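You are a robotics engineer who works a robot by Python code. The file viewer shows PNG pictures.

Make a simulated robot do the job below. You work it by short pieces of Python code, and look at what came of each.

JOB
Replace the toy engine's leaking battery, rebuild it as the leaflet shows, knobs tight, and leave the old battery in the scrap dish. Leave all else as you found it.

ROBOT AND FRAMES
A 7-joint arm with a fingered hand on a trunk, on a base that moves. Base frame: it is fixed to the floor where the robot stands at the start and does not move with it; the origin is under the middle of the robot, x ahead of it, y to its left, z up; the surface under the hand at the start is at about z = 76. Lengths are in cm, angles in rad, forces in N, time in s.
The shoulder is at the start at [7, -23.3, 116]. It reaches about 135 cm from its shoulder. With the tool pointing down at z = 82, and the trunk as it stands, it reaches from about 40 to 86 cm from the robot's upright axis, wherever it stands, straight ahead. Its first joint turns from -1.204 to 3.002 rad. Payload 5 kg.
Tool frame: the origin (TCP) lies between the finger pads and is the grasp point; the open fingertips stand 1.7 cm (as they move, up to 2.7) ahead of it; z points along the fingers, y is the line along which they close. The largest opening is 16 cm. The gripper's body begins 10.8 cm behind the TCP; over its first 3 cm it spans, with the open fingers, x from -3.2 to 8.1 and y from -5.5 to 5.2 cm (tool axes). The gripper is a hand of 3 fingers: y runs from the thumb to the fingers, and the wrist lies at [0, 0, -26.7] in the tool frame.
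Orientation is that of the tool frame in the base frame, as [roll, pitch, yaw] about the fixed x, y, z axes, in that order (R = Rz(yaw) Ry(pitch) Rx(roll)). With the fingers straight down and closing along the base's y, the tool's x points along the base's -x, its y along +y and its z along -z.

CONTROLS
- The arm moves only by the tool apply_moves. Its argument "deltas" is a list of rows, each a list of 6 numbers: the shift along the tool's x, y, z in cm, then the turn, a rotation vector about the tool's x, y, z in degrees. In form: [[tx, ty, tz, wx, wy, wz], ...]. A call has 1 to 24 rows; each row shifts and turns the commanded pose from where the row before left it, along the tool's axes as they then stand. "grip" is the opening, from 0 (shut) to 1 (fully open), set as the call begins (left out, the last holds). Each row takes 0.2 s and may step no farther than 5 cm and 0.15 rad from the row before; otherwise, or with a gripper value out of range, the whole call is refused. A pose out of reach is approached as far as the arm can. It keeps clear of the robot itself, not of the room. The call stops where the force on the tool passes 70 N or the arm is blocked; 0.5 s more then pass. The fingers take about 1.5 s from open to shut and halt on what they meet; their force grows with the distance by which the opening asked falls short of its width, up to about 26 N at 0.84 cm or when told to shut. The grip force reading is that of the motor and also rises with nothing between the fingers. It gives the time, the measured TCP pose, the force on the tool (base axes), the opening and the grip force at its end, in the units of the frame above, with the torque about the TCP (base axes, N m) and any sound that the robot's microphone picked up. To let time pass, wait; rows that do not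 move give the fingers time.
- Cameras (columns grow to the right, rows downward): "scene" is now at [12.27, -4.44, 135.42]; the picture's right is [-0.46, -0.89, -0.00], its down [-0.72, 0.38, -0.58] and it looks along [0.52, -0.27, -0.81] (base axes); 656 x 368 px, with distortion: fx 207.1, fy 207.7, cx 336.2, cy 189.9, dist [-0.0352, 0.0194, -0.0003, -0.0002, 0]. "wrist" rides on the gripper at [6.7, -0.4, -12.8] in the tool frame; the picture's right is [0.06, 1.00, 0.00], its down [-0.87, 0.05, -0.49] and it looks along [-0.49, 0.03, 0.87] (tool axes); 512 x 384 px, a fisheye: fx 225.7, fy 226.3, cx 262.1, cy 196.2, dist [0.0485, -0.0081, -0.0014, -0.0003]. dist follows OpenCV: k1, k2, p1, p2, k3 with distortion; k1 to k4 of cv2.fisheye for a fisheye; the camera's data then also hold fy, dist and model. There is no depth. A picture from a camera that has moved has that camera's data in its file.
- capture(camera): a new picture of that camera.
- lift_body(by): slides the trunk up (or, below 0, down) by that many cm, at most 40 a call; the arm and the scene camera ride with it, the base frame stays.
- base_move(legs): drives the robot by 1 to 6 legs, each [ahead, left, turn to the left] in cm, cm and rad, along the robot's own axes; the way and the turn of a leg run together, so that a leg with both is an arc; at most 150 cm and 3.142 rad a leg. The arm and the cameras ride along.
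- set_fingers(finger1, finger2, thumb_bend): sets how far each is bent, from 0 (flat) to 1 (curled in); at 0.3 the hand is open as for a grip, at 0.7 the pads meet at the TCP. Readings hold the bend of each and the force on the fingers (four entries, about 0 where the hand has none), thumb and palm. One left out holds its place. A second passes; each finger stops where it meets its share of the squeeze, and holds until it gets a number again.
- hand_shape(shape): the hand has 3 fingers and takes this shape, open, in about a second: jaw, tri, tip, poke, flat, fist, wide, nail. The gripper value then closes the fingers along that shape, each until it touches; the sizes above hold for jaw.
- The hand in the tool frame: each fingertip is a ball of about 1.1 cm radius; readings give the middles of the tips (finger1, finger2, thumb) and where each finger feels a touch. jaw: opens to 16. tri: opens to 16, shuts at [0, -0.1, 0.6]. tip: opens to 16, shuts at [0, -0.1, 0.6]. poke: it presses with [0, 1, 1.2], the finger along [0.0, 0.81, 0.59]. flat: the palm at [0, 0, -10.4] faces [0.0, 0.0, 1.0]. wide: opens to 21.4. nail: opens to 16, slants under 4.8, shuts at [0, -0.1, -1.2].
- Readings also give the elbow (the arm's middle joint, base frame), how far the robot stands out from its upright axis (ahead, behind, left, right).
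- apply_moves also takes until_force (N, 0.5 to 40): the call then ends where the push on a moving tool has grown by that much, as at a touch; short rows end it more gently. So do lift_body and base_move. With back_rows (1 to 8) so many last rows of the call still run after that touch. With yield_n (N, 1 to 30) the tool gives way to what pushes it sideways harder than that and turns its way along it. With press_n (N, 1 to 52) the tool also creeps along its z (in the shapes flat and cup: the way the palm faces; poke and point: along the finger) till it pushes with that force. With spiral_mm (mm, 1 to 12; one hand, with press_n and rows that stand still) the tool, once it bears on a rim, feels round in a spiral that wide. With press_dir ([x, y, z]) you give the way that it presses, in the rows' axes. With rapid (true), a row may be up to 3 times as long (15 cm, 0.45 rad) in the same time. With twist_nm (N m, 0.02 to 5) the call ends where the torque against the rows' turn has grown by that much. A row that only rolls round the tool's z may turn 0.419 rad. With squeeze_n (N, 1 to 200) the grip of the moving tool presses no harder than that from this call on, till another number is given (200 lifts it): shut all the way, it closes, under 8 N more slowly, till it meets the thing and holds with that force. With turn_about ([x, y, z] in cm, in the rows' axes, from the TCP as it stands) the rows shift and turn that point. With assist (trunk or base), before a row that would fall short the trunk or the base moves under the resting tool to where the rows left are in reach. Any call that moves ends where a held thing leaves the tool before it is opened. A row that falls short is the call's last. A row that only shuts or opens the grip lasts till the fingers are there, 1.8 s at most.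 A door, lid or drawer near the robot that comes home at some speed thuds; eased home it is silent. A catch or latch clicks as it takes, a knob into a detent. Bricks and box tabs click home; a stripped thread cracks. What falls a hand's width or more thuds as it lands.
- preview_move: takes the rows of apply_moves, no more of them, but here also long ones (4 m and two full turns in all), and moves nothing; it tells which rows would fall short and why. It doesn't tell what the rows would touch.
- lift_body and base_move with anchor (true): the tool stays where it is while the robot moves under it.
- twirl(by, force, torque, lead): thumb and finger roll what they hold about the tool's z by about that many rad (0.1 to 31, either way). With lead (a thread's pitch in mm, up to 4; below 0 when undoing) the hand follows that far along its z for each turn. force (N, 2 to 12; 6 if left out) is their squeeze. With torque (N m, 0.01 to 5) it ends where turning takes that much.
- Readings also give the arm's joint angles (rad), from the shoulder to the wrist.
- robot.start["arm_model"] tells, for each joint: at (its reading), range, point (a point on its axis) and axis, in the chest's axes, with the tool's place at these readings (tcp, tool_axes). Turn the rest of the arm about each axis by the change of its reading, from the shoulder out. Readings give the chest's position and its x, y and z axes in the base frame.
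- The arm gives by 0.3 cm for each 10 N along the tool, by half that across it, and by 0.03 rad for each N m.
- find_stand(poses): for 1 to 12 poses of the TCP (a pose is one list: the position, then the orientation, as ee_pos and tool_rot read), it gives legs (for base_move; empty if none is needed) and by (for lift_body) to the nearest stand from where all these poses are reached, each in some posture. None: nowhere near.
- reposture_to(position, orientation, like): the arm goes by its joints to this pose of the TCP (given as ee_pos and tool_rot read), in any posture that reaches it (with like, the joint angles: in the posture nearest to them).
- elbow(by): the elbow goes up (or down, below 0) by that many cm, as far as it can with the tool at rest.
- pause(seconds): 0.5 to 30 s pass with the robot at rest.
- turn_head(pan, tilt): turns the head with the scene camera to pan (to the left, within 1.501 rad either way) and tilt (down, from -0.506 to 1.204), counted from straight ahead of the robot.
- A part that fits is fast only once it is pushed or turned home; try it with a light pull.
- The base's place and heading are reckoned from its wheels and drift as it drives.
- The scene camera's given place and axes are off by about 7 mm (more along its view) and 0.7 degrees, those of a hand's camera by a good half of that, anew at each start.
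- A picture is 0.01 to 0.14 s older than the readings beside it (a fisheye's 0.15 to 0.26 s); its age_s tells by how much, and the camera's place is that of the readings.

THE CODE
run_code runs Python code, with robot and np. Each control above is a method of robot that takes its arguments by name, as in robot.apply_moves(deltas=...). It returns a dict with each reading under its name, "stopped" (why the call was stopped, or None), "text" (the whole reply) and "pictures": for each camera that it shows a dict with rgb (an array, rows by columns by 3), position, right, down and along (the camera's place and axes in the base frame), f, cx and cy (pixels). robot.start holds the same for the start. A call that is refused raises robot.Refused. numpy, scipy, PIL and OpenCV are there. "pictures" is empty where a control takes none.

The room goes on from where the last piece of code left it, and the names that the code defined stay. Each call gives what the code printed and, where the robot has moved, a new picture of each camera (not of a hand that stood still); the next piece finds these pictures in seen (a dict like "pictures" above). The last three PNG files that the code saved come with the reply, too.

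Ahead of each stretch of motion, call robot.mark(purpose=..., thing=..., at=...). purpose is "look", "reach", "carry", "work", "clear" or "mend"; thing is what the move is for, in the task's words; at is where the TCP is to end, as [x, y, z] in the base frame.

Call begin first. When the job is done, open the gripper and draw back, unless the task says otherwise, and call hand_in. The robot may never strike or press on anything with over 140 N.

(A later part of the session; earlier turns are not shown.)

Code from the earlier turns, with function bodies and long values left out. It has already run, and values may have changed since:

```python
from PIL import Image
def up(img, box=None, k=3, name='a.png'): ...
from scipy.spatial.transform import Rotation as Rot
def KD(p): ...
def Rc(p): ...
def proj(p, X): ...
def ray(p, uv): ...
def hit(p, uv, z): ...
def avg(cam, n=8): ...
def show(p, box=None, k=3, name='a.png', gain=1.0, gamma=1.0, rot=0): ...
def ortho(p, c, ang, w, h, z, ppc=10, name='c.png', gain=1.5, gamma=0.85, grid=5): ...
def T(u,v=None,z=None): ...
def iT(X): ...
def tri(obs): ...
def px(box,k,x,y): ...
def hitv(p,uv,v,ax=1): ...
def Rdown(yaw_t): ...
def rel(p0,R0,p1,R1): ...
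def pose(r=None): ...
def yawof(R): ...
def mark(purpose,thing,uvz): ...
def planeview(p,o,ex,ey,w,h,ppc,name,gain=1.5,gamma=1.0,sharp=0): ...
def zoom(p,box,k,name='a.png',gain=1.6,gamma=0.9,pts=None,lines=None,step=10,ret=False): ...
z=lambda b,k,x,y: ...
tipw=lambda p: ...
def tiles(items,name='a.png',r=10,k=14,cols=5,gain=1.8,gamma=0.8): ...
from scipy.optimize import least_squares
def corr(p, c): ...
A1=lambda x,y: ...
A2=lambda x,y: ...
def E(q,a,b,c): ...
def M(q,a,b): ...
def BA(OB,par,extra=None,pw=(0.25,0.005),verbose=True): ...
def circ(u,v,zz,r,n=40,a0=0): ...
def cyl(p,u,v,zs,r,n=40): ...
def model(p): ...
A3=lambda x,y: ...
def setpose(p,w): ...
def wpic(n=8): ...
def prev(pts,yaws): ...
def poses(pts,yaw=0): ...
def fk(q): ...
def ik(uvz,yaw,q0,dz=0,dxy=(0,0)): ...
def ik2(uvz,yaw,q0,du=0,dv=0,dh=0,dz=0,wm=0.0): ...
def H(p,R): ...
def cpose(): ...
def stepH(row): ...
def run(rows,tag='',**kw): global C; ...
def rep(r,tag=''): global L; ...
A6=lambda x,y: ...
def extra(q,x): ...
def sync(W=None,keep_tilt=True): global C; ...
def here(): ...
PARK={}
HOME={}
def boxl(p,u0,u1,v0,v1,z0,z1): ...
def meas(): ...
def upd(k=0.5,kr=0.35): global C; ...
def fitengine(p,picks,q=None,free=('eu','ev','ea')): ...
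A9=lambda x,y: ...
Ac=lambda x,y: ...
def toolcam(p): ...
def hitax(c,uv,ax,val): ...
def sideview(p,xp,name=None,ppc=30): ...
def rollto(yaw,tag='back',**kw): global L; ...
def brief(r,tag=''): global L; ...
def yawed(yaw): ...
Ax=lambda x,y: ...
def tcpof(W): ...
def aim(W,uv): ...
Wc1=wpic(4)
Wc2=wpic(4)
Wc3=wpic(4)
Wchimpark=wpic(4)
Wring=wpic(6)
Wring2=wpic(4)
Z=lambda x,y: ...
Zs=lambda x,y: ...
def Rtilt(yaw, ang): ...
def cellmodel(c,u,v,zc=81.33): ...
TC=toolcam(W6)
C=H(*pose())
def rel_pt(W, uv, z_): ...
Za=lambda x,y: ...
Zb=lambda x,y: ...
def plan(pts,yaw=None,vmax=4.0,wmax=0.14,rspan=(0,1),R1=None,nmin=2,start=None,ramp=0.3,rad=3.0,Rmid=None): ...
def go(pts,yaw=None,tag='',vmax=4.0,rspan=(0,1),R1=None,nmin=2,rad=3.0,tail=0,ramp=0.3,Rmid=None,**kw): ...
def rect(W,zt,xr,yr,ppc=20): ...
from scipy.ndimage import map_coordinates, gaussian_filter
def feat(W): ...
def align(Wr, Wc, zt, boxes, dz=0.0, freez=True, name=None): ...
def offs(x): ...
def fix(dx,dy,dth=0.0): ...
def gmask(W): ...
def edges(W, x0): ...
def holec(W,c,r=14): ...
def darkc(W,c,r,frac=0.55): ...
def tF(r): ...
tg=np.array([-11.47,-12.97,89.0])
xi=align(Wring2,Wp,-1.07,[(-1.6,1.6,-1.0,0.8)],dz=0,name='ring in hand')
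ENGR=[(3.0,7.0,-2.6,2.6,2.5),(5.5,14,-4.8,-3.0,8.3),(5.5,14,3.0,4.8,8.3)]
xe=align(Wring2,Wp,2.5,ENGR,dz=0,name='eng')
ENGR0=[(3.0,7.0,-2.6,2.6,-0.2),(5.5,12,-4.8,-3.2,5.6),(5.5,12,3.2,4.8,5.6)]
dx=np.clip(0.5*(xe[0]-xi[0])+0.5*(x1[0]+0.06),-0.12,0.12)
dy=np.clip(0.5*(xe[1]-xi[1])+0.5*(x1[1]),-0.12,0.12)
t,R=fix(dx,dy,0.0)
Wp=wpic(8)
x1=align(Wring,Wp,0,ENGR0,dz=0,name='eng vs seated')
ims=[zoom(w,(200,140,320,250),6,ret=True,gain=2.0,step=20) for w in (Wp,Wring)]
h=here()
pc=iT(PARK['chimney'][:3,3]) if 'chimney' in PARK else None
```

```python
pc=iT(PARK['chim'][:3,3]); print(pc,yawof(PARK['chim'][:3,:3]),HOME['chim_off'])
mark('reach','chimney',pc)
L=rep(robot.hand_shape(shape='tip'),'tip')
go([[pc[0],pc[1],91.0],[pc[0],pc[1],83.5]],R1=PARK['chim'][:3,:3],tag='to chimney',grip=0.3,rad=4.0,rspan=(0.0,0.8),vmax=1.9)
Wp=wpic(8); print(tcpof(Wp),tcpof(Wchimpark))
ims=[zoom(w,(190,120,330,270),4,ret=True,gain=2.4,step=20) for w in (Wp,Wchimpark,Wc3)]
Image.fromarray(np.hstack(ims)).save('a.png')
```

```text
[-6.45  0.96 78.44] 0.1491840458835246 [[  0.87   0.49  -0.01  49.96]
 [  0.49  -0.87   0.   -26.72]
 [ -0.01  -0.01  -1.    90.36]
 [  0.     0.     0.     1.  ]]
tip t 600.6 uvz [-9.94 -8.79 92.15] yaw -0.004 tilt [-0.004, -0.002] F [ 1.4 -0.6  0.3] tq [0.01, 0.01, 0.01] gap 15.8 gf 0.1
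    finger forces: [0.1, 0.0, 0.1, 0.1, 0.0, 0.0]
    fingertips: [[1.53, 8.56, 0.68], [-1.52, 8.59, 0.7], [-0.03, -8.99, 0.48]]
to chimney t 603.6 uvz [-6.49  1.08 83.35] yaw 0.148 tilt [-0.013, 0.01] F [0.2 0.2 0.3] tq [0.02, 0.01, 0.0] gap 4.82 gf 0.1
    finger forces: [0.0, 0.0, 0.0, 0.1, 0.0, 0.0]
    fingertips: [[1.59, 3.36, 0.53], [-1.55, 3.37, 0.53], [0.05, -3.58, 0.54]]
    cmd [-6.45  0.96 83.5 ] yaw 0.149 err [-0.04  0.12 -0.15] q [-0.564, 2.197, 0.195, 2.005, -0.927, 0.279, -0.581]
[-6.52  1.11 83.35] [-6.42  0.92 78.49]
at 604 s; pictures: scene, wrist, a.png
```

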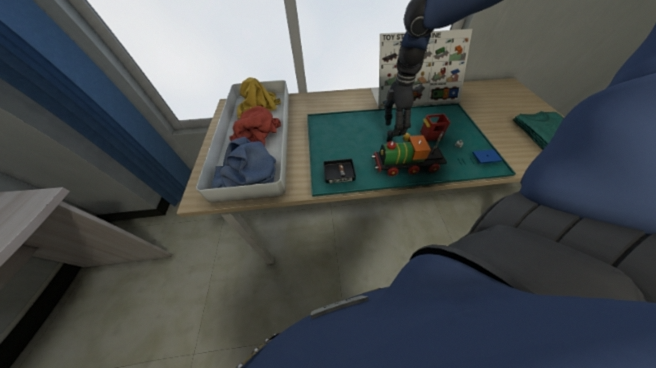

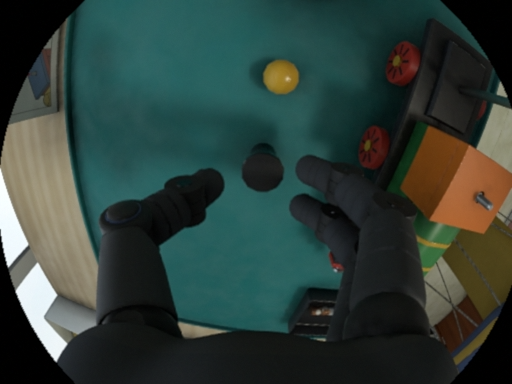

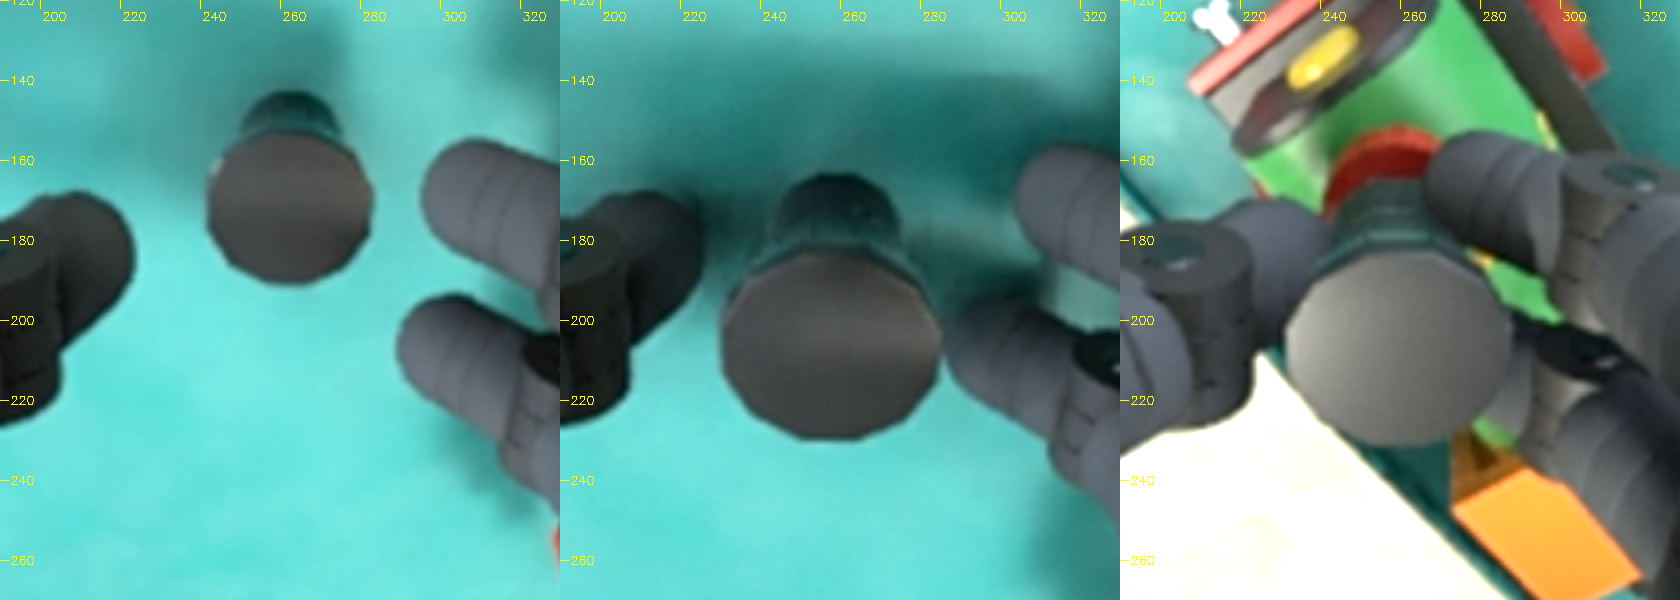

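```python
def circ_fit(W,z0,R0,c0,arcs=((0,360),),sign=0,fixR=False,name=None,ch=None):
    # circle on a tool-frame plane, fitted to the strongest edges; returns x,y,z,R
    im=np.asarray(W['rgb'],np.float32); im=np.log(im+8)
    ang=np.concatenate([np.radians(np.arange(a,b,4)) for a,b in arcs]); x=np.array([c0[0],c0[1],z0,R0],float)
    for it,wid in enumerate((0.45,0.25,0.15)):
        rr=x[3]+np.arange(-wid,wid+1e-6,0.015)
        P=np.stack([x[0]+np.outer(np.cos(ang),rr),x[1]+np.outer(np.sin(ang),rr),np.full((len(ang),len(rr)),x[2])],-1); m=proj(TC,P)
        s=np.stack([map_coordinates(im[...,k],[m[...,1],m[...,0]],order=3,mode='nearest') for k in range(3)],-1)
        g=np.linalg.norm(np.gradient(s,axis=1),axis=-1); i=g.argmax(1); px=m[np.arange(len(ang)),i]
        def res(v):
            z=v[2] if fixR else z0; R=R0 if fixR else v[2]
            Q=hitax(TC,px,2,z); return np.hypot(Q[:,0]-v[0],Q[:,1]-v[1])-R
        o=least_squares(res,[x[0],x[1],x[2] if fixR else x[3]],loss='cauchy',f_scale=0.03)
        x=np.array([o.x[0],o.x[1],o.x[2] if fixR else z0,R0 if fixR else o.x[2]])
    print('circle',name,np.round(x,3).tolist(),'med res %.3f'%np.median(np.abs(o.fun))); return x
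arc=((40,320),)
a=circ_fit(Wchimpark,-2.15,1.56,hitax(TC,[258,206.3],2,-2.15),arc,name='park')
b=circ_fit(Wp,2.7,1.56,hitax(TC,[262.3,171.5],2,2.7),arc,name='now')
c=circ_fit(Wc3,-2.15,1.56,hitax(TC,[259.5,207],2,-2.15),((120,240),(-60,60)),name='off')
print(Wc3['tips'],Wc1['tips'],[np.round(Rot.from_matrix(Rdown(yawof(w['tool'][1])).T@w['tool'][1]).as_rotvec(),3) for w in (Wc1,Wc3,Wchimpark,Wp)])
```

```text
circle park [-0.028, -0.097, -2.15, 1.613] med res 0.016
circle now [0.105, 0.165, 2.7, 1.606] med res 0.015
circle off [-0.075, 0.085, -2.15, 1.708] med res 0.022
[[ 1.44  1.42  0.57]
 [-1.53  1.31  0.54]
 [-0.03 -2.21  0.37]] [[ 1.48  3.06  0.73]
 [-1.52  3.    0.66]
 [ 0.07 -3.24  0.47]] [array([-0., -0., -0.]), array([ 0.01, -0.01,  0.  ]), array([ 0.01, -0.  ,  0.  ]), array([ 0.01, -0.01,  0.  ])]
at 604 s; pictures: none, as the robot has not moved
```

```python
upd(0.6,0.0)
t=iT(C[:3,3]+pose()[1]@np.array([b[0]+0.03,b[1]+0.05,2.7])); print(t)
r=go([[t[0],t[1],81.5],[t[0],t[1],78.5]],yaw=0.15,tag='down',until_force=4,vmax=1.2,rad=1,rspan=(0,0.5))
r=run([[0]*6],'grip',grip=0,squeeze_n=7)
Wg=wpic(8); g=circ_fit(Wg,-2.15,1.6,hitax(TC,[259,206.3],2,-2.15),((120,240),(-60,60)),name='in hand')
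ims=[zoom(w,(210,140,310,250),7,ret=True,gain=2.6,step=20) for w in (Wg,Wc3)]
Image.fromarray(np.hstack(ims)).save('a.png')
```

```text
[-6.34  0.87 80.71]
down t 606.0 uvz [-6.34  0.88 78.41] yaw 0.148 tilt [-0.005, -0.005] F [-0.3 -0.  -0.6] tq [0.0, -0.03, 0.03] gap 4.82 gf 0.1
    finger forces: [0.0, 0.1, 0.0, 0.0, 0.1, 0.0]
    fingertips: [[1.59, 3.36, 0.53], [-1.55, 3.37, 0.53], [0.05, -3.58, 0.54]]
    cmd [-6.34  0.87 78.5 ] yaw 0.150 err [ 0.01  0.02 -0.09] q [-0.66, 2.197, 0.202, 1.988, -0.88, 0.234, -0.578]
grip t 607.9 uvz [-6.52  0.9  78.53] yaw 0.148 tilt [-0.006, -0.003] F [-1.4  0.   0.6] tq [0.01, -0.03, 0.0] gap 1.58 gf 3.9
    mean force: [-0.01, -0.08, 0.24]
    finger forces: [0.9, 0.0, 0.0, 0.1, 0.8, 0.0]
    fingertips: [[1.51, 1.55, 0.64], [-1.6, 1.78, 0.7], [0.0, -2.15, 0.51]]
    touch: [[0.93, 0.88, 0.45], -, [-0.02, -1.26, 0.44]]
    cmd [-6.34  0.87 78.5 ] yaw 0.150 err [-0.17  0.03  0.03] q [-0.661, 2.196, 0.202, 1.988, -0.878, 0.234, -0.579]
circle in hand [0.081, 0.076, -2.15, 1.71] med res 0.033
at 608 s; pictures: scene, wrist, a.png
```

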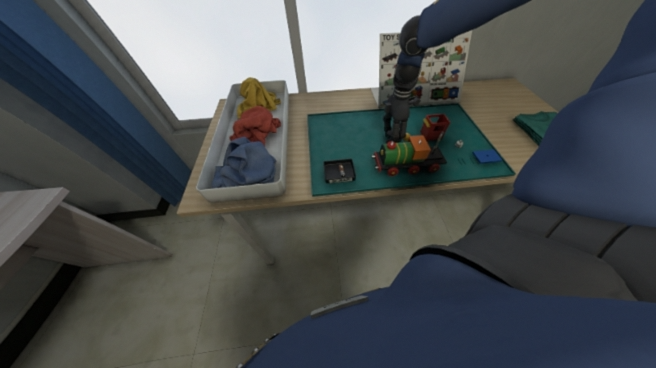

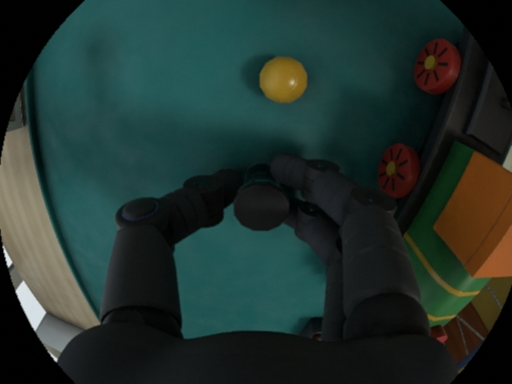

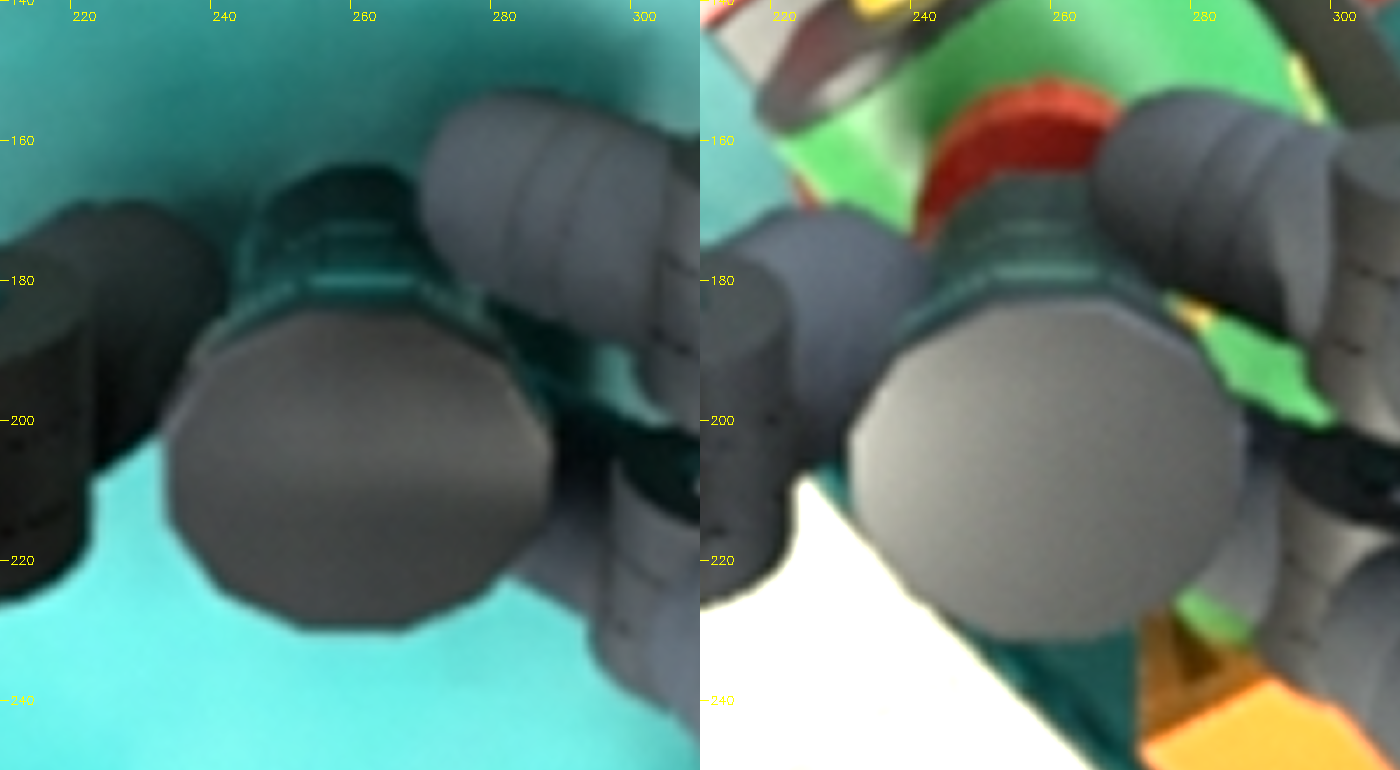

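```python
r=run([[0]*6]*2,'grip',grip=0,squeeze_n=8)
h=here(); tg=np.array([-11.45,-12.9,92.3])
if min(r['finger forces'][0],r['finger forces'][1],r['finger forces'][4])>1:
    mark('carry','chimney onto the front rod',[tg[0],tg[1],90.3])
    go([[h[0],h[1],93],[tg[0],tg[1],94.5],tg],yaw=0.0,tag='chim over',rad=[5,1.8],vmax=3.2)
    Wp=wpic(10); g=circ_fit(Wp,-2.15,1.6,hitax(TC,[259,206.3],2,-2.15),((120,240),(-60,60)),name='in hand')
    xe=align(Wring2,Wp,2.5,ENGR,dz=3.3,name='eng'); x1=align(Wring,Wp,0,ENGR0,dz=6.0,name='eng vs seated'); print(tcpof(Wp))
    ims=[zoom(w,(210,130,310,250),7,ret=True,gain=2.4,step=20) for w in (Wp,Wc3)]
    Image.fromarray(np.hstack(ims)).save('a.png')
```

```text
grip t 608.8 uvz [-6.52  0.9  78.51] yaw 0.148 tilt [-0.006, -0.003] F [ 0.2  0.5 -0.6] tq [-0.02, -0.01, 0.01] gap 1.46 gf 6.2
    mean force: [0.17, -0.36, -0.06]
    finger forces: [2.4, 2.3, 0.0, 0.0, 5.0, 0.0]
    fingertips: [[1.48, 1.54, 0.66], [-1.48, 1.58, 0.6], [0.03, -1.96, 0.36]]
    touch: [[0.88, 0.93, 0.41], [-0.93, 1.0, 0.35], [0.02, -1.16, 0.19]]
    cmd [-6.34  0.87 78.5 ] yaw 0.150 err [-0.17  0.03  0.01] q [-0.661, 2.196, 0.202, 1.988, -0.878, 0.234, -0.579]
chim over t 611.6 uvz [-11.47 -12.51  92.56] yaw 0.003 tilt [-0.001, 0.003] F [0.6 0.  0.4] tq [0.01, -0.01, -0.04] gap 1.46 gf 8.2
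    finger forces: [3.4, 3.3, 0.0, 0.1, 6.2, 0.1]
    fingertips: [[1.48, 1.54, 0.66], [-1.48, 1.58, 0.6], [0.0, -1.99, 0.55]]
    touch: [[0.86, 0.87, 0.38], [-0.88, 0.91, 0.37], [-0.12, -1.13, 0.19]]
    cmd [-11.45 -12.9   92.3 ] yaw -0.000 err [-0.02  0.39  0.26] q [-0.3, 2.19, 0.232, 2.328, -1.065, 0.328, -0.199]
circle in hand [-0.054, 0.084, -2.15, 1.744] med res 0.035
align eng [-0.081, 0.362, 4.481, 0.015] ncc 0.90
align eng vs seated [-0.121, 0.285, 7.238, 0.017] ncc 0.76
[-11.49 -12.5   92.55]
at 612 s; pictures: scene, wrist, a.png
```

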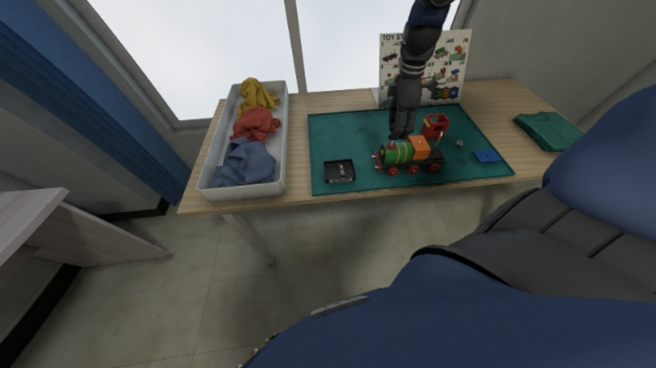

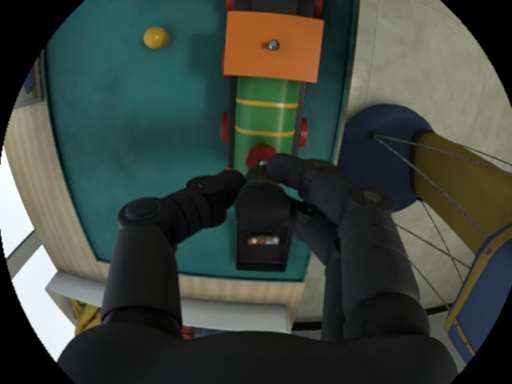

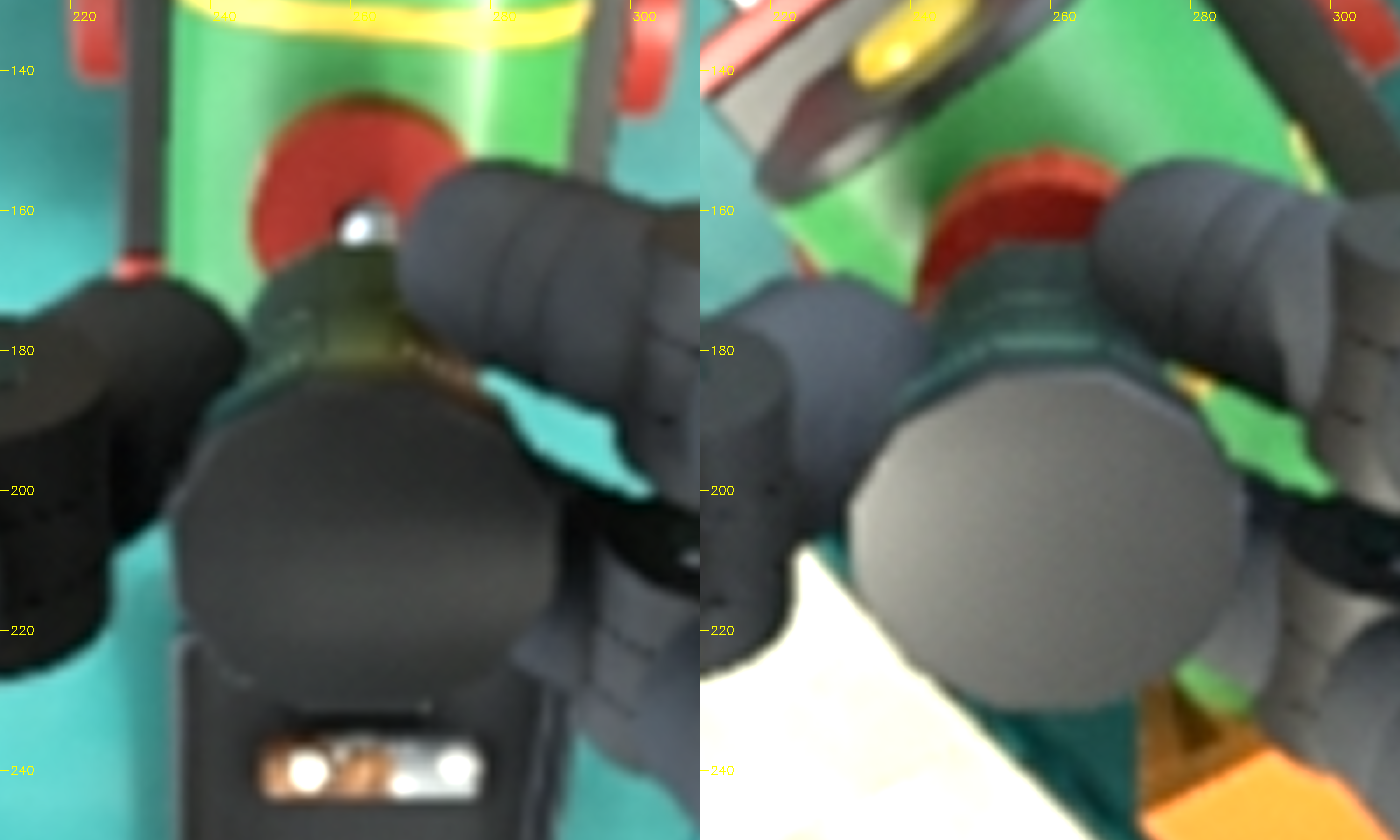

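```python
rr=circ_fit(Wring,-1.07,1.5,[0.1,0.0],((60,150),(200,300)),name='ring ref')
rn=circ_fit(Wp,5.25,1.5,hitax(TC,[262.5,161.5],2,5.25),((-100,40),),name='ring now')
print('rod base',hitax(TC,[263,162.5],2,5.25))
def tcirc(x,y,z,R): 
    a=np.linspace(0,2*np.pi,60); return proj(TC,np.stack([x+R*np.cos(a),y+R*np.sin(a),np.full(60,z)],1))
lines=[tcirc(-0.05,0.15,-2.15,1.62),tcirc(-0.05,0.1,2.05,1.15),tcirc(rn[0],rn[1],5.25,rn[3]),tcirc(rn[0],rn[1],5.25,0.42)]
a=zoom(Wp,(225,135,300,240),9,ret=True,gain=3.2,gamma=0.75,lines=lines); b_=zoom(Wp,(225,135,300,240),9,ret=True,gain=3.2,gamma=0.75)
Image.fromarray(np.hstack([a,b_])).save('a.png')
```

```text
circle ring ref [0.11, 0.1, -1.07, 1.483] med res 0.030
circle ring now [0.348, 0.123, 5.25, 1.31] med res 0.012
rod base [-0.07  0.23  5.25]
at 612 s; pictures: a.png
```

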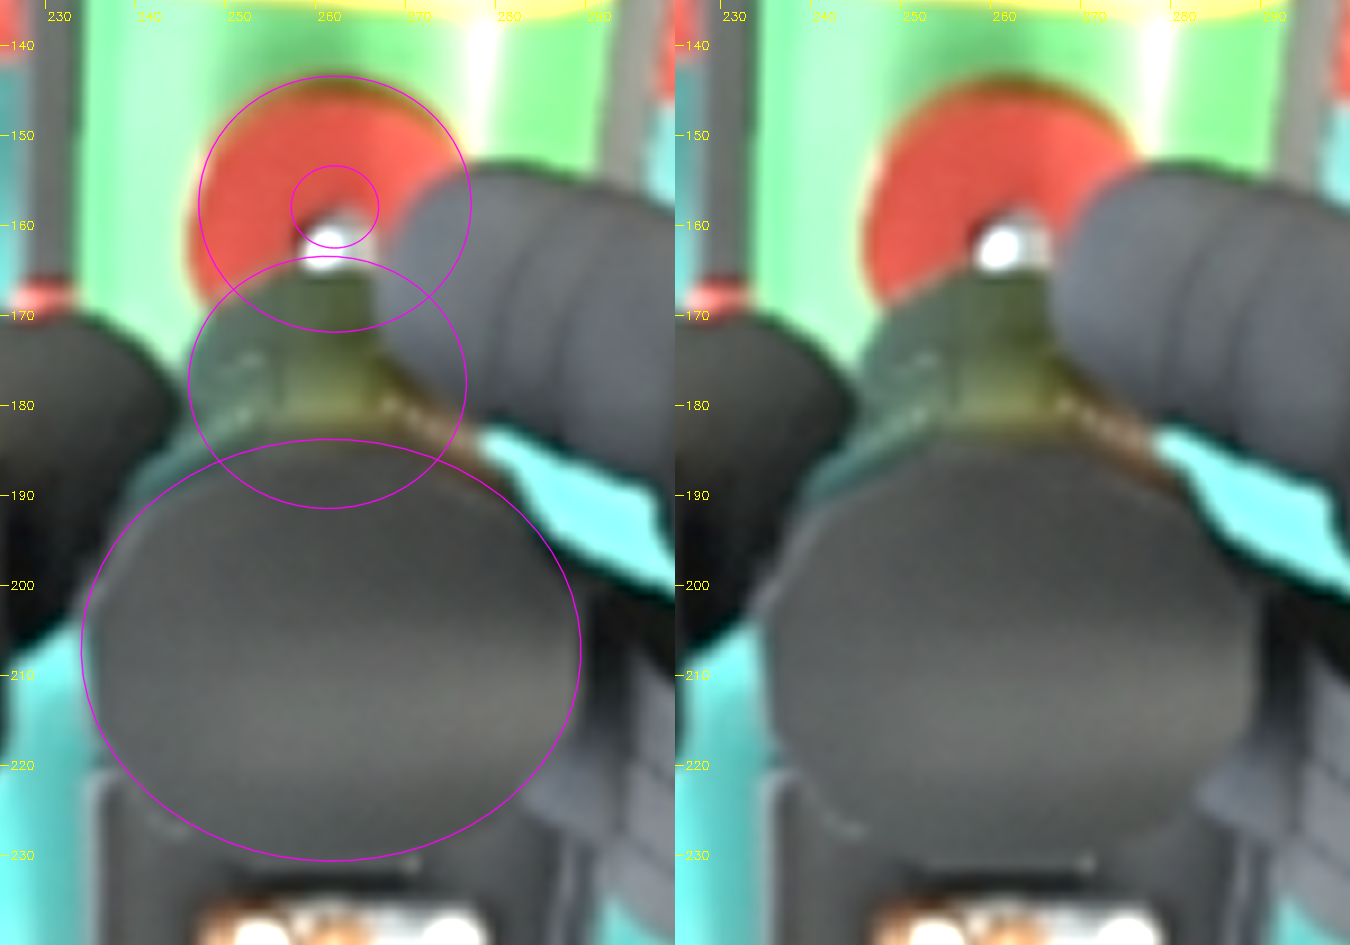

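```python
Wch_a=Wp
upd(0.6,0.2)
t,R=fix(0.0,0.10,0); t[2]=91.0
go([t],R1=R,tag='adj',until_force=3,vmax=0.6)
Wp=wpic(10)
ENGC=[(6.6,12.0,-4.2,4.2,5.36),(2.2,6.3,-2.2,1.6,6.0)]
xe=align(Wch_a,Wp,5.3,ENGC,dz=-1.5,name='eng'); print(tcpof(Wp),tcpof(Wch_a))
zt=5.25+xe[2]
lines=[tcirc(-0.08,0.17,-2.15,1.62),tcirc(-0.1,0.15,2.05,1.15),tcirc(-0.08+xe[0],0.13+xe[1],zt,1.48)]
a=zoom(Wp,(225,135,300,240),9,ret=True,gain=3.2,gamma=0.75,lines=lines); b_=zoom(Wp,(225,135,300,240),9,ret=True,gain=3.2,gamma=0.75)
Image.fromarray(np.hstack([a,b_])).save('a.png')
```

```text
adj t 612.7 uvz [-11.29 -12.77  90.96] yaw 0.003 tilt [-0.001, 0.003] F [-0.7 -0.8 -0.4] tq [0.01, -0.03, 0.01] gap 1.45 gf 7.9
    finger forces: [3.4, 3.2, 0.1, 0.0, 6.3, 0.0]
    fingertips: [[1.48, 1.54, 0.66], [-1.48, 1.58, 0.6], [0.0, -1.99, 0.55]]
    touch: [[0.95, 0.9, 0.37], [-0.93, 0.97, 0.43], [-0.2, -1.05, 0.13]]
    cmd [-11.46 -12.77  91.  ] yaw 0.001 err [ 0.17 -0.01 -0.04] q [-0.323, 2.182, 0.225, 2.334, -1.052, 0.297, -0.197]
align eng [-0.015, -0.24, -1.224, -0.001] ncc 0.98
[-11.35 -12.75  90.99] [-11.49 -12.5   92.55]
at 613 s; pictures: scene, wrist, a.png
```

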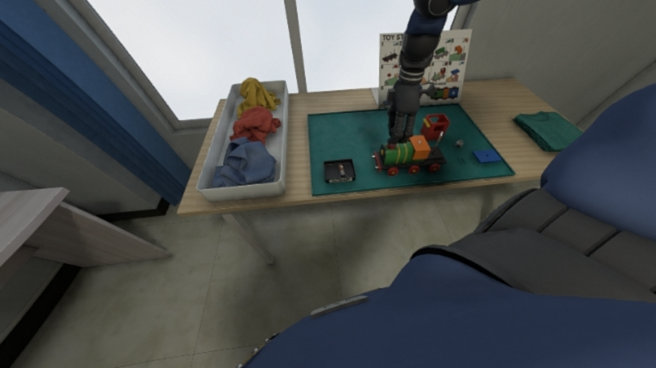

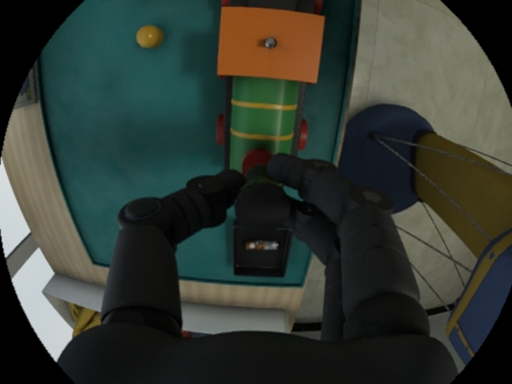

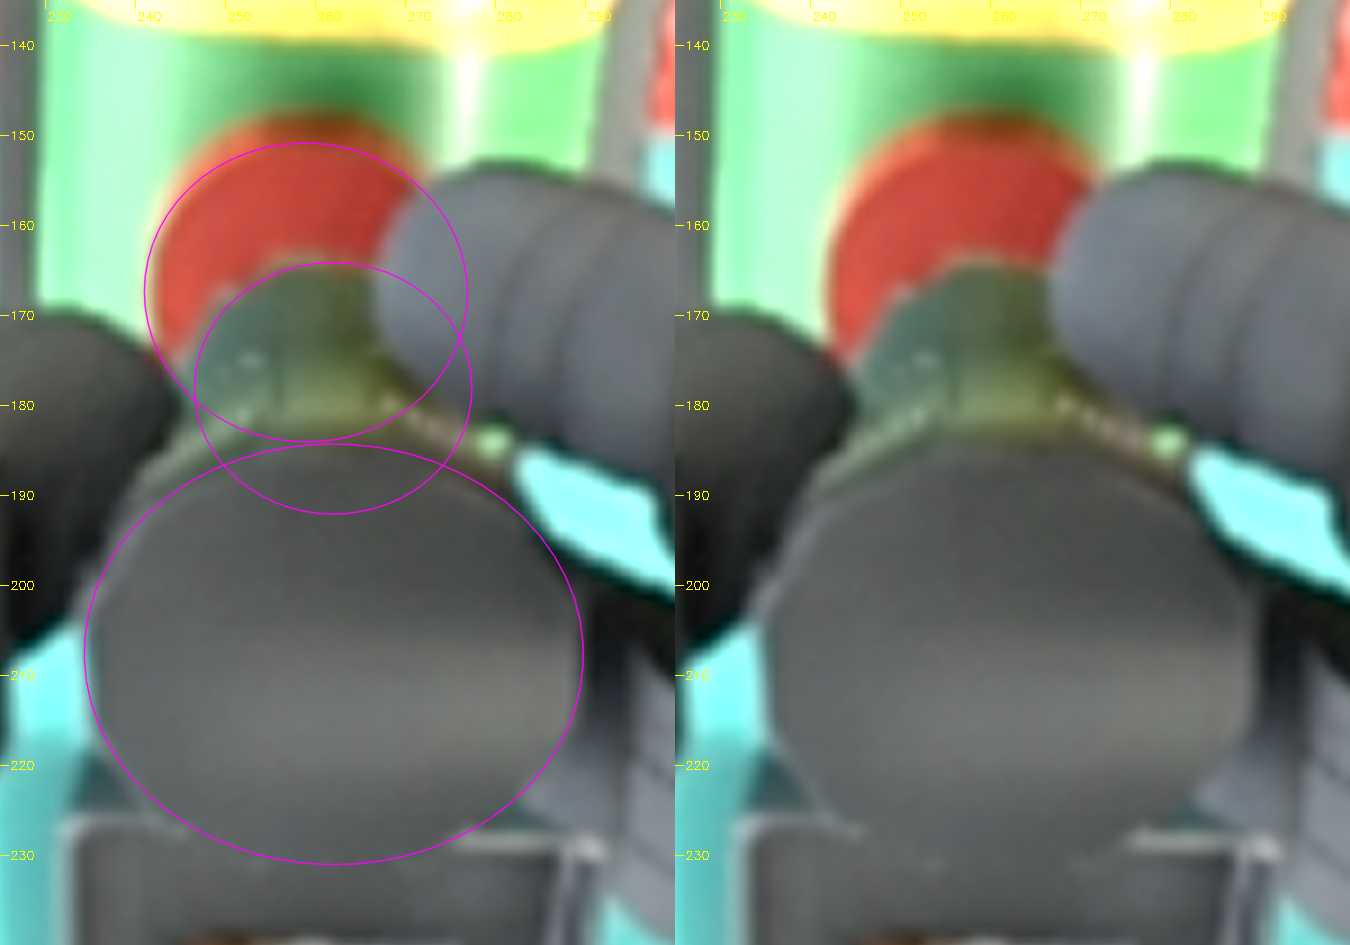

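```python
t,R=fix(0.0,-0.09,0)
r=go([[t[0],t[1],90.8],[t[0],t[1],89.5]],R1=R,tag='chim down',until_force=3,vmax=0.2,rad=0.1)
Wp=wpic(10)
xe=align(Wch_a,Wp,5.3,ENGC,dz=tcpof(Wp)[2]-92.55,name='eng'); print(tcpof(Wp))
zt=5.25+xe[2]
lines=[tcirc(-0.08,0.17,-2.15,1.62),tcirc(-0.1,0.1,2.05,1.15),tcirc(-0.08+xe[0],0.16+xe[1],zt,1.48)]
a=zoom(Wp,(225,135,300,240),9,ret=True,gain=3.2,gamma=0.75,lines=lines); b_=zoom(Wc2,(225,135,300,240),9,ret=True,gain=3.2,gamma=0.75)
Image.fromarray(np.hstack([a,b_])).save('a.png')
```

```text
chim down t 615.0 uvz [-11.4  -12.77  89.86] yaw 0.003 tilt [-0.001, 0.003] F [-2.  -0.1 -0.8] tq [0.01, 0.07, -0.01] gap 1.32 gf 8.2
    finger forces: [3.6, 4.1, 0.0, 0.0, 6.1, 0.1]
    fingertips: [[1.48, 1.54, 0.66], [-1.45, 1.49, 0.58], [0.0, -1.99, 0.55]]
    touch: [[0.85, 0.88, 0.52], [-0.94, 1.03, 0.55], [-0.04, -1.06, 0.18]]
    stopped in row 9: the force on the tool changed by as much as was asked; the commanded pose now lies on the row's line, as far along as the tool got
    cmd [-11.46 -12.68  89.86] yaw 0.001 err [ 0.06 -0.1  -0.  ] q [-0.347, 2.178, 0.223, 2.334, -1.04, 0.274, -0.195]
align eng [-0.024, -0.155, -2.722, -0.002] ncc 0.96
[-11.4  -12.75  89.84]
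at 615 s; pictures: scene, wrist, a.png
```

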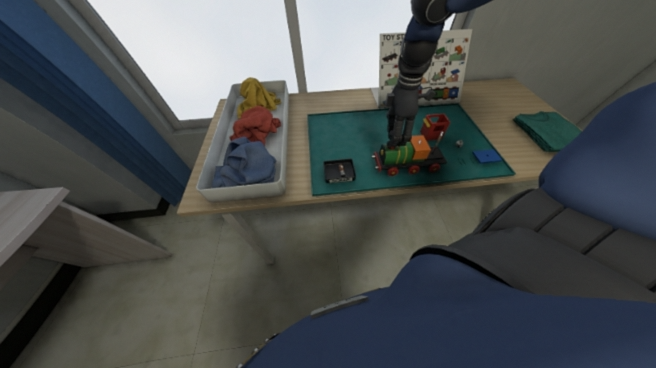

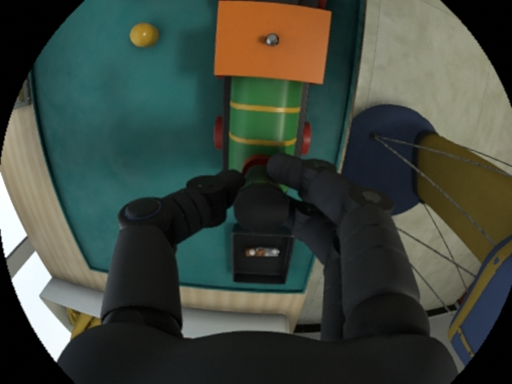

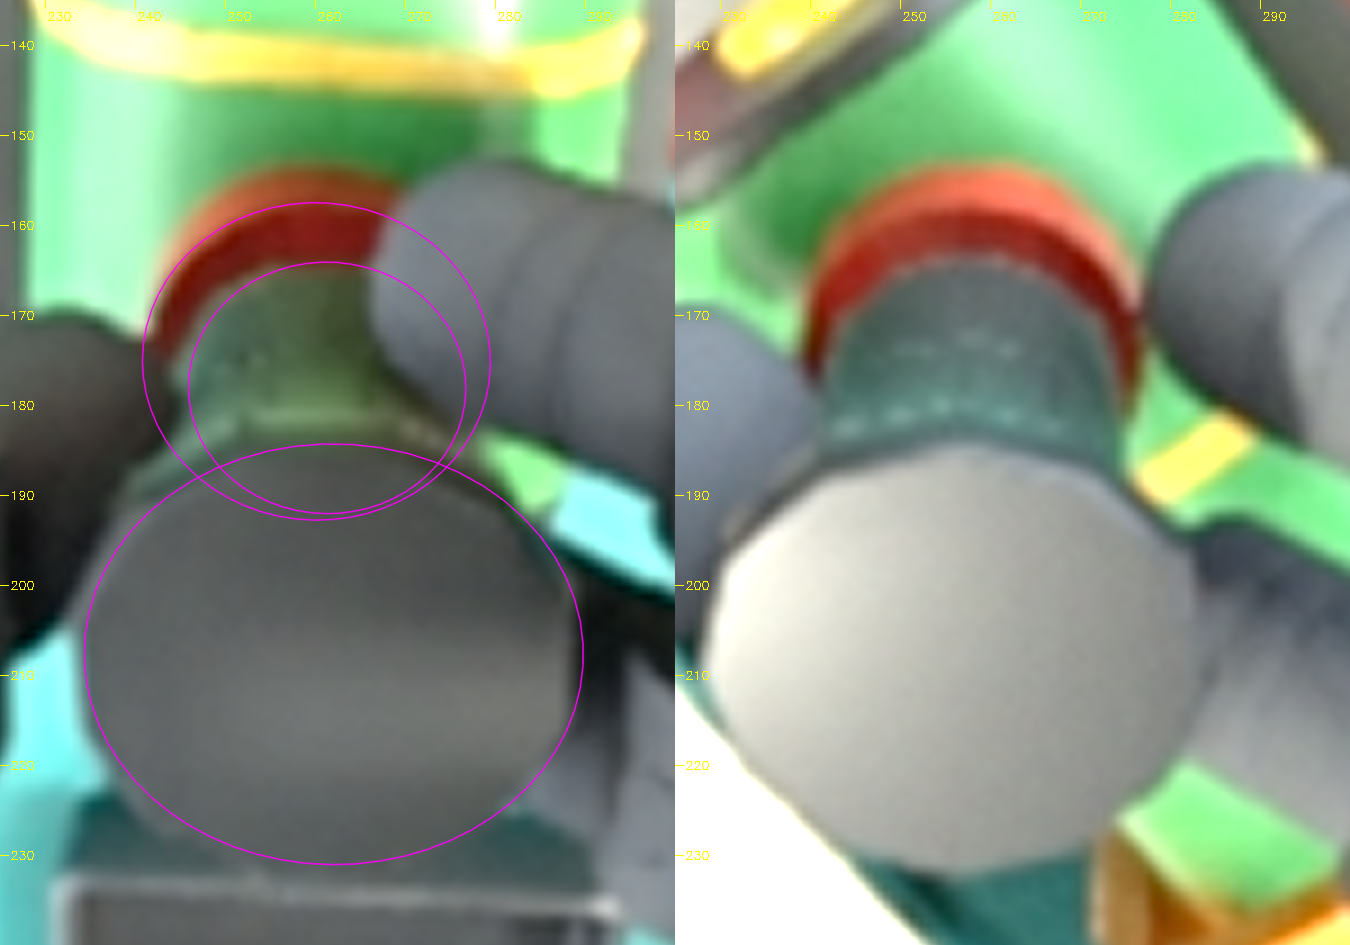

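```python
h=here()
mark('work','chimney screwed down tight',[h[0],h[1],89.3])
r=robot.twirl(by=22,lead=2,force=7,torque=0.12); L=rep(r,'twirl'); print(r['text'][:1500])
Wp=wpic(8); print(tcpof(Wp),yawof(pose()[1]))
ims=[zoom(w,(215,135,305,245),7,ret=True,gain=2.4,step=20) for w in (Wp,Wc1)]
Image.fromarray(np.hstack(ims)).save('a.png')
```

```text
twirl t 675.4 uvz [-11.45 -12.84  89.1 ] yaw -2.810 tilt [-0.007, -0.001] F [ 0.6 -0.8 -0.2] tq [-0.01, 0.0, 0.0] gap 2.18 gf 0.1
    mean force: [-0.41, 0.35, 0.02]
    finger forces: [0.1, 0.0, 0.0, 0.1, 0.8, 0.0]
    fingertips: [[1.52, 2.16, 0.58], [-1.49, 2.11, 0.74], [0.01, -2.35, 0.52]]
    touch: [-, -, [-0.06, -1.25, 0.41]]
    fingers rolled: 18.5
    strokes: 7
t: 675.4
ee_pos: [50.07, -26.73, 89.1]
tool_rot: [3.14, -0.007, 1.539]
ft_force: [-1.0, -0.3, -0.2]
mean force: [-0.41, 0.35, 0.02]
wrist_torque: [-0.01, 0.0, 0.0]
finger_gap: 2.18
grip_force: 0.1
shape: tip
bend: [0.65, 0.65, 0.64]
finger forces: [0.1, 0.0, 0.0, 0.1, 0.8, 0.0]
fingertips: [[1.52, 2.16, 0.58], [-1.49, 2.11, 0.74], [0.01, -2.35, 0.52]]
touch: [-, -, [-0.06, -1.25, 0.41]]
joint angles: [-0.374, 2.143, 0.255, 2.335, -1.068, 0.257, 2.613]
elbow: [20.48, -51.98, 143.78]
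trunk travel left (down, up): [-55.1, 38.9]
robot x, y, heading: [-1.03, 18.09, -0.002]
stands out: [58.6, 28.0, 28.0, 80.9]
chest position: [-1.04, 17.53, 116.08]
chest axes: [[1.0, -0.0014, -0.0026], [0.0015, 1.0, 0.0053], [0.0026, -0.0053, 1.0]]
head pan, tilt: [-0.48, 0.942]
fingers rolled: 18.5
strokes: 7
[-11.48 -12.85  89.09] -2.8095926535897937
at 675 s; pictures: scene, wrist, a.png
```

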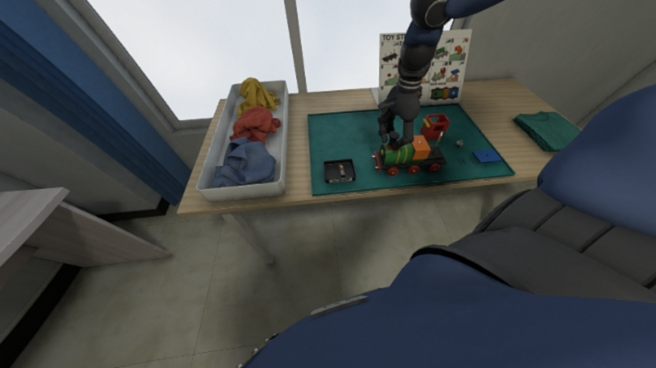

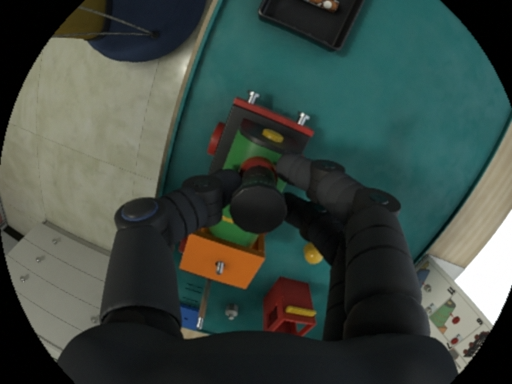

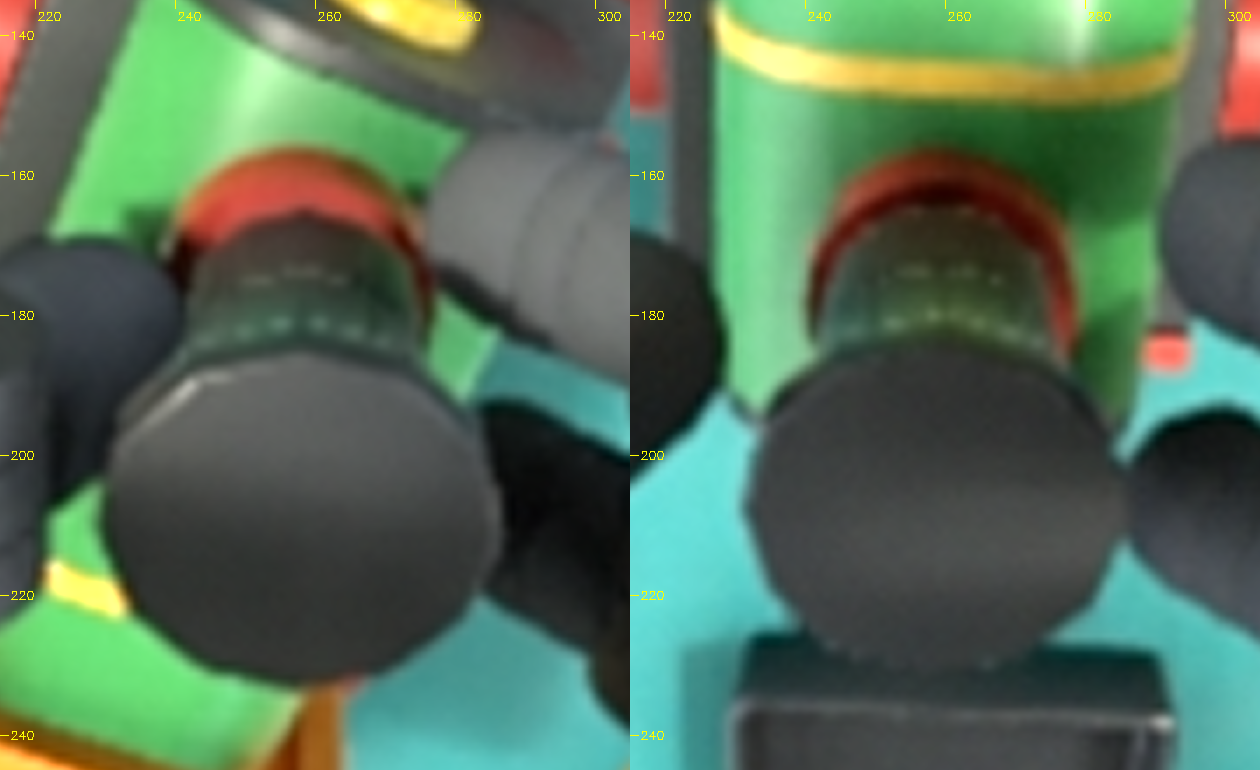

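```python
r=robot.twirl(by=8,lead=2,force=7,torque=0.12); L=rep(r,'twirl'); print(r['stopped'])
Wp=wpic(8); print(tcpof(Wp),yawof(pose()[1]))
ims=[zoom(w,(215,135,305,245),7,ret=True,gain=2.4,step=20) for w in (Wp,Wc1)]
Image.fromarray(np.hstack(ims)).save('a.png')
```

```text
twirl t 717.4 uvz [-11.4  -12.48  88.89] yaw 0.788 tilt [-0.002, -0.012] F [0.1 0.5 0.3] tq [0.02, -0.02, -0.04] gap 2.11 gf 0.0
    mean force: [0.35, -0.51, -0.33]
    finger forces: [0.0, 0.0, 0.0, 0.1, 0.1, 0.1]
    fingertips: [[1.51, 2.21, 0.69], [-1.52, 2.22, 0.56], [0.01, -2.35, 0.52]]
    fingers rolled: 3.805
    strokes: 5
    stopped: the twist at the wrist rose to the torque asked for
the twist at the wrist rose to the torque asked for
[-11.44 -12.48  88.88] 0.7875926535897932
at 717 s; pictures: scene, wrist, a.png
```

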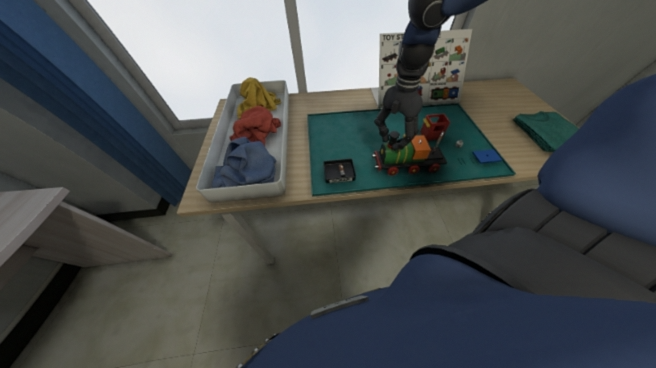

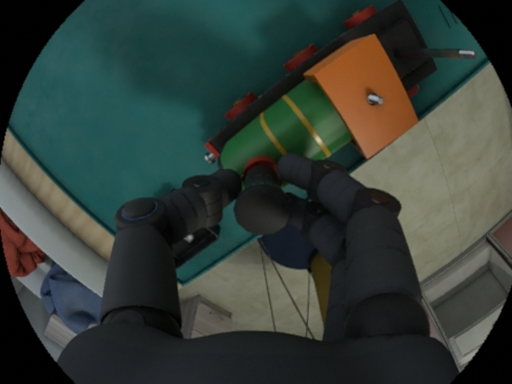

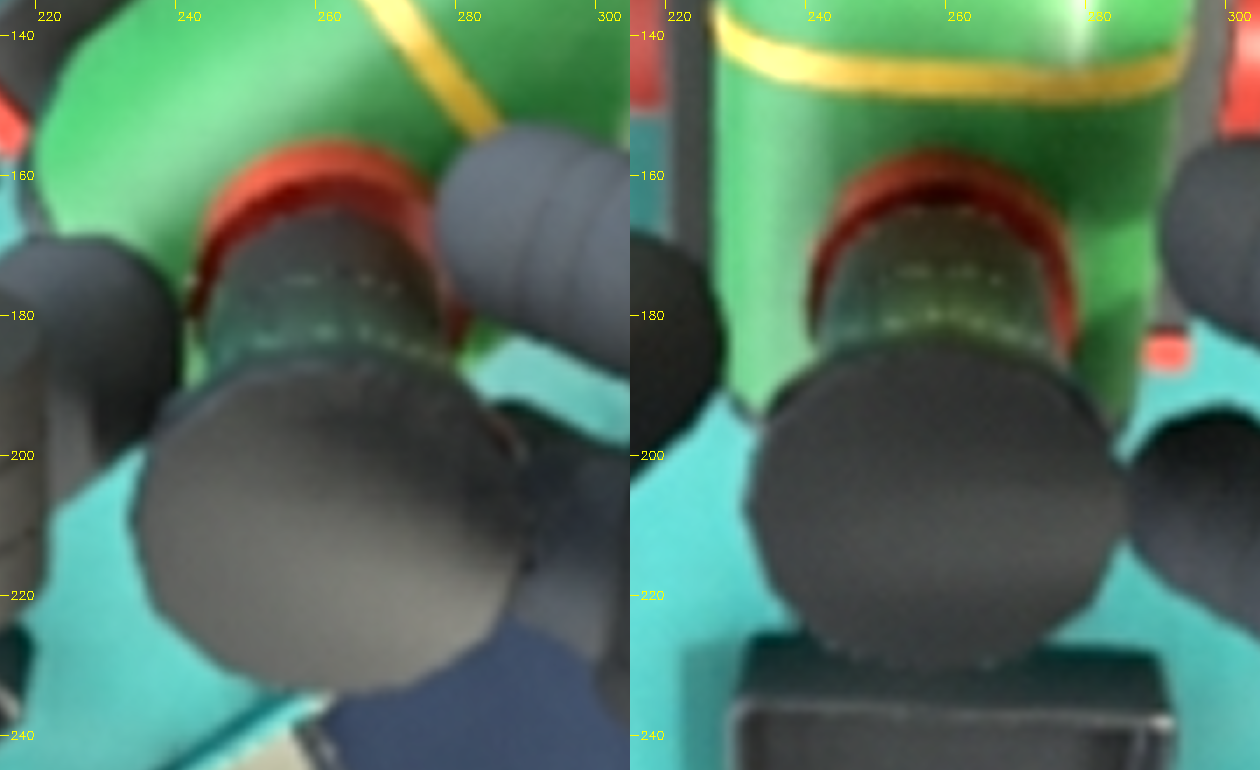

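```python
Wn_a=Wp
C=H(T(tcpof(Wp)),pose()[1])
r=run([[-0.08,0.05,-0.3,0,0,0],[0]*6,[0]*6,[0]*6],'pinch',grip=0,squeeze_n=9)
y0=yawof(pose()[1])
r=robot.apply_moves(deltas=[[0,0,0,0,0,2.5]]*10+[[0]*6]*2,twist_nm=0.2); L=rep(r,'nip'); print(r['wrist_torque'],y0-yawof(pose()[1]))
Wp=wpic(8); print(tcpof(Wp),yawof(pose()[1]))
ims=[zoom(w,(215,135,305,245),7,ret=True,gain=2.8,step=20) for w in (Wp,Wn_a)]
Image.fromarray(np.hstack(ims)).save('a.png')
```

```text
pinch t 718.7 uvz [-11.49 -12.48  89.22] yaw 0.788 tilt [-0.002, -0.012] F [-0.9  2.1 -0.1] tq [-0.01, 0.02, -0.02] gap 1.26 gf 6.0
    mean force: [0.91, -0.13, 0.0]
    finger forces: [3.8, 1.6, 0.1, 0.1, 7.2, 0.0]
    fingertips: [[1.44, 1.71, 0.72], [-1.53, 1.58, 0.57], [0.02, -1.95, 0.46]]
    touch: [[0.92, 1.36, 1.32], [-0.87, 0.89, 0.51], [0.07, -1.01, 0.37]]
    cmd [-11.46 -12.57  89.19] yaw 0.788 err [-0.04  0.09  0.03] q [-0.346, 2.264, 0.14, 2.323, -0.925, 0.29, -0.976]
nip t 720.2 uvz [-11.52 -12.48  89.23] yaw 0.628 tilt [0.003, -0.016] F [-2.4  0.3  0.1] tq [-0.01, 0.01, 0.17] gap 1.22 gf 8.8
    finger forces: [10.4, 3.8, 0.0, 0.1, 10.8, 0.1]
    fingertips: [[1.44, 1.71, 0.72], [-1.53, 1.52, 0.63], [0.02, -1.95, 0.46]]
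    touch: [[0.87, 1.32, 0.89], [-0.91, 1.07, 0.56], [0.19, -1.0, 0.42]]
    stopped in row 5: the torque grew by the amount asked; the commanded pose is now the measured one
[-0.01, 0.01, 0.17] 0.16000000000000014
[-11.53 -12.51  89.2 ] 0.6275926535897931
at 720 s; pictures: scene, wrist, a.png
```

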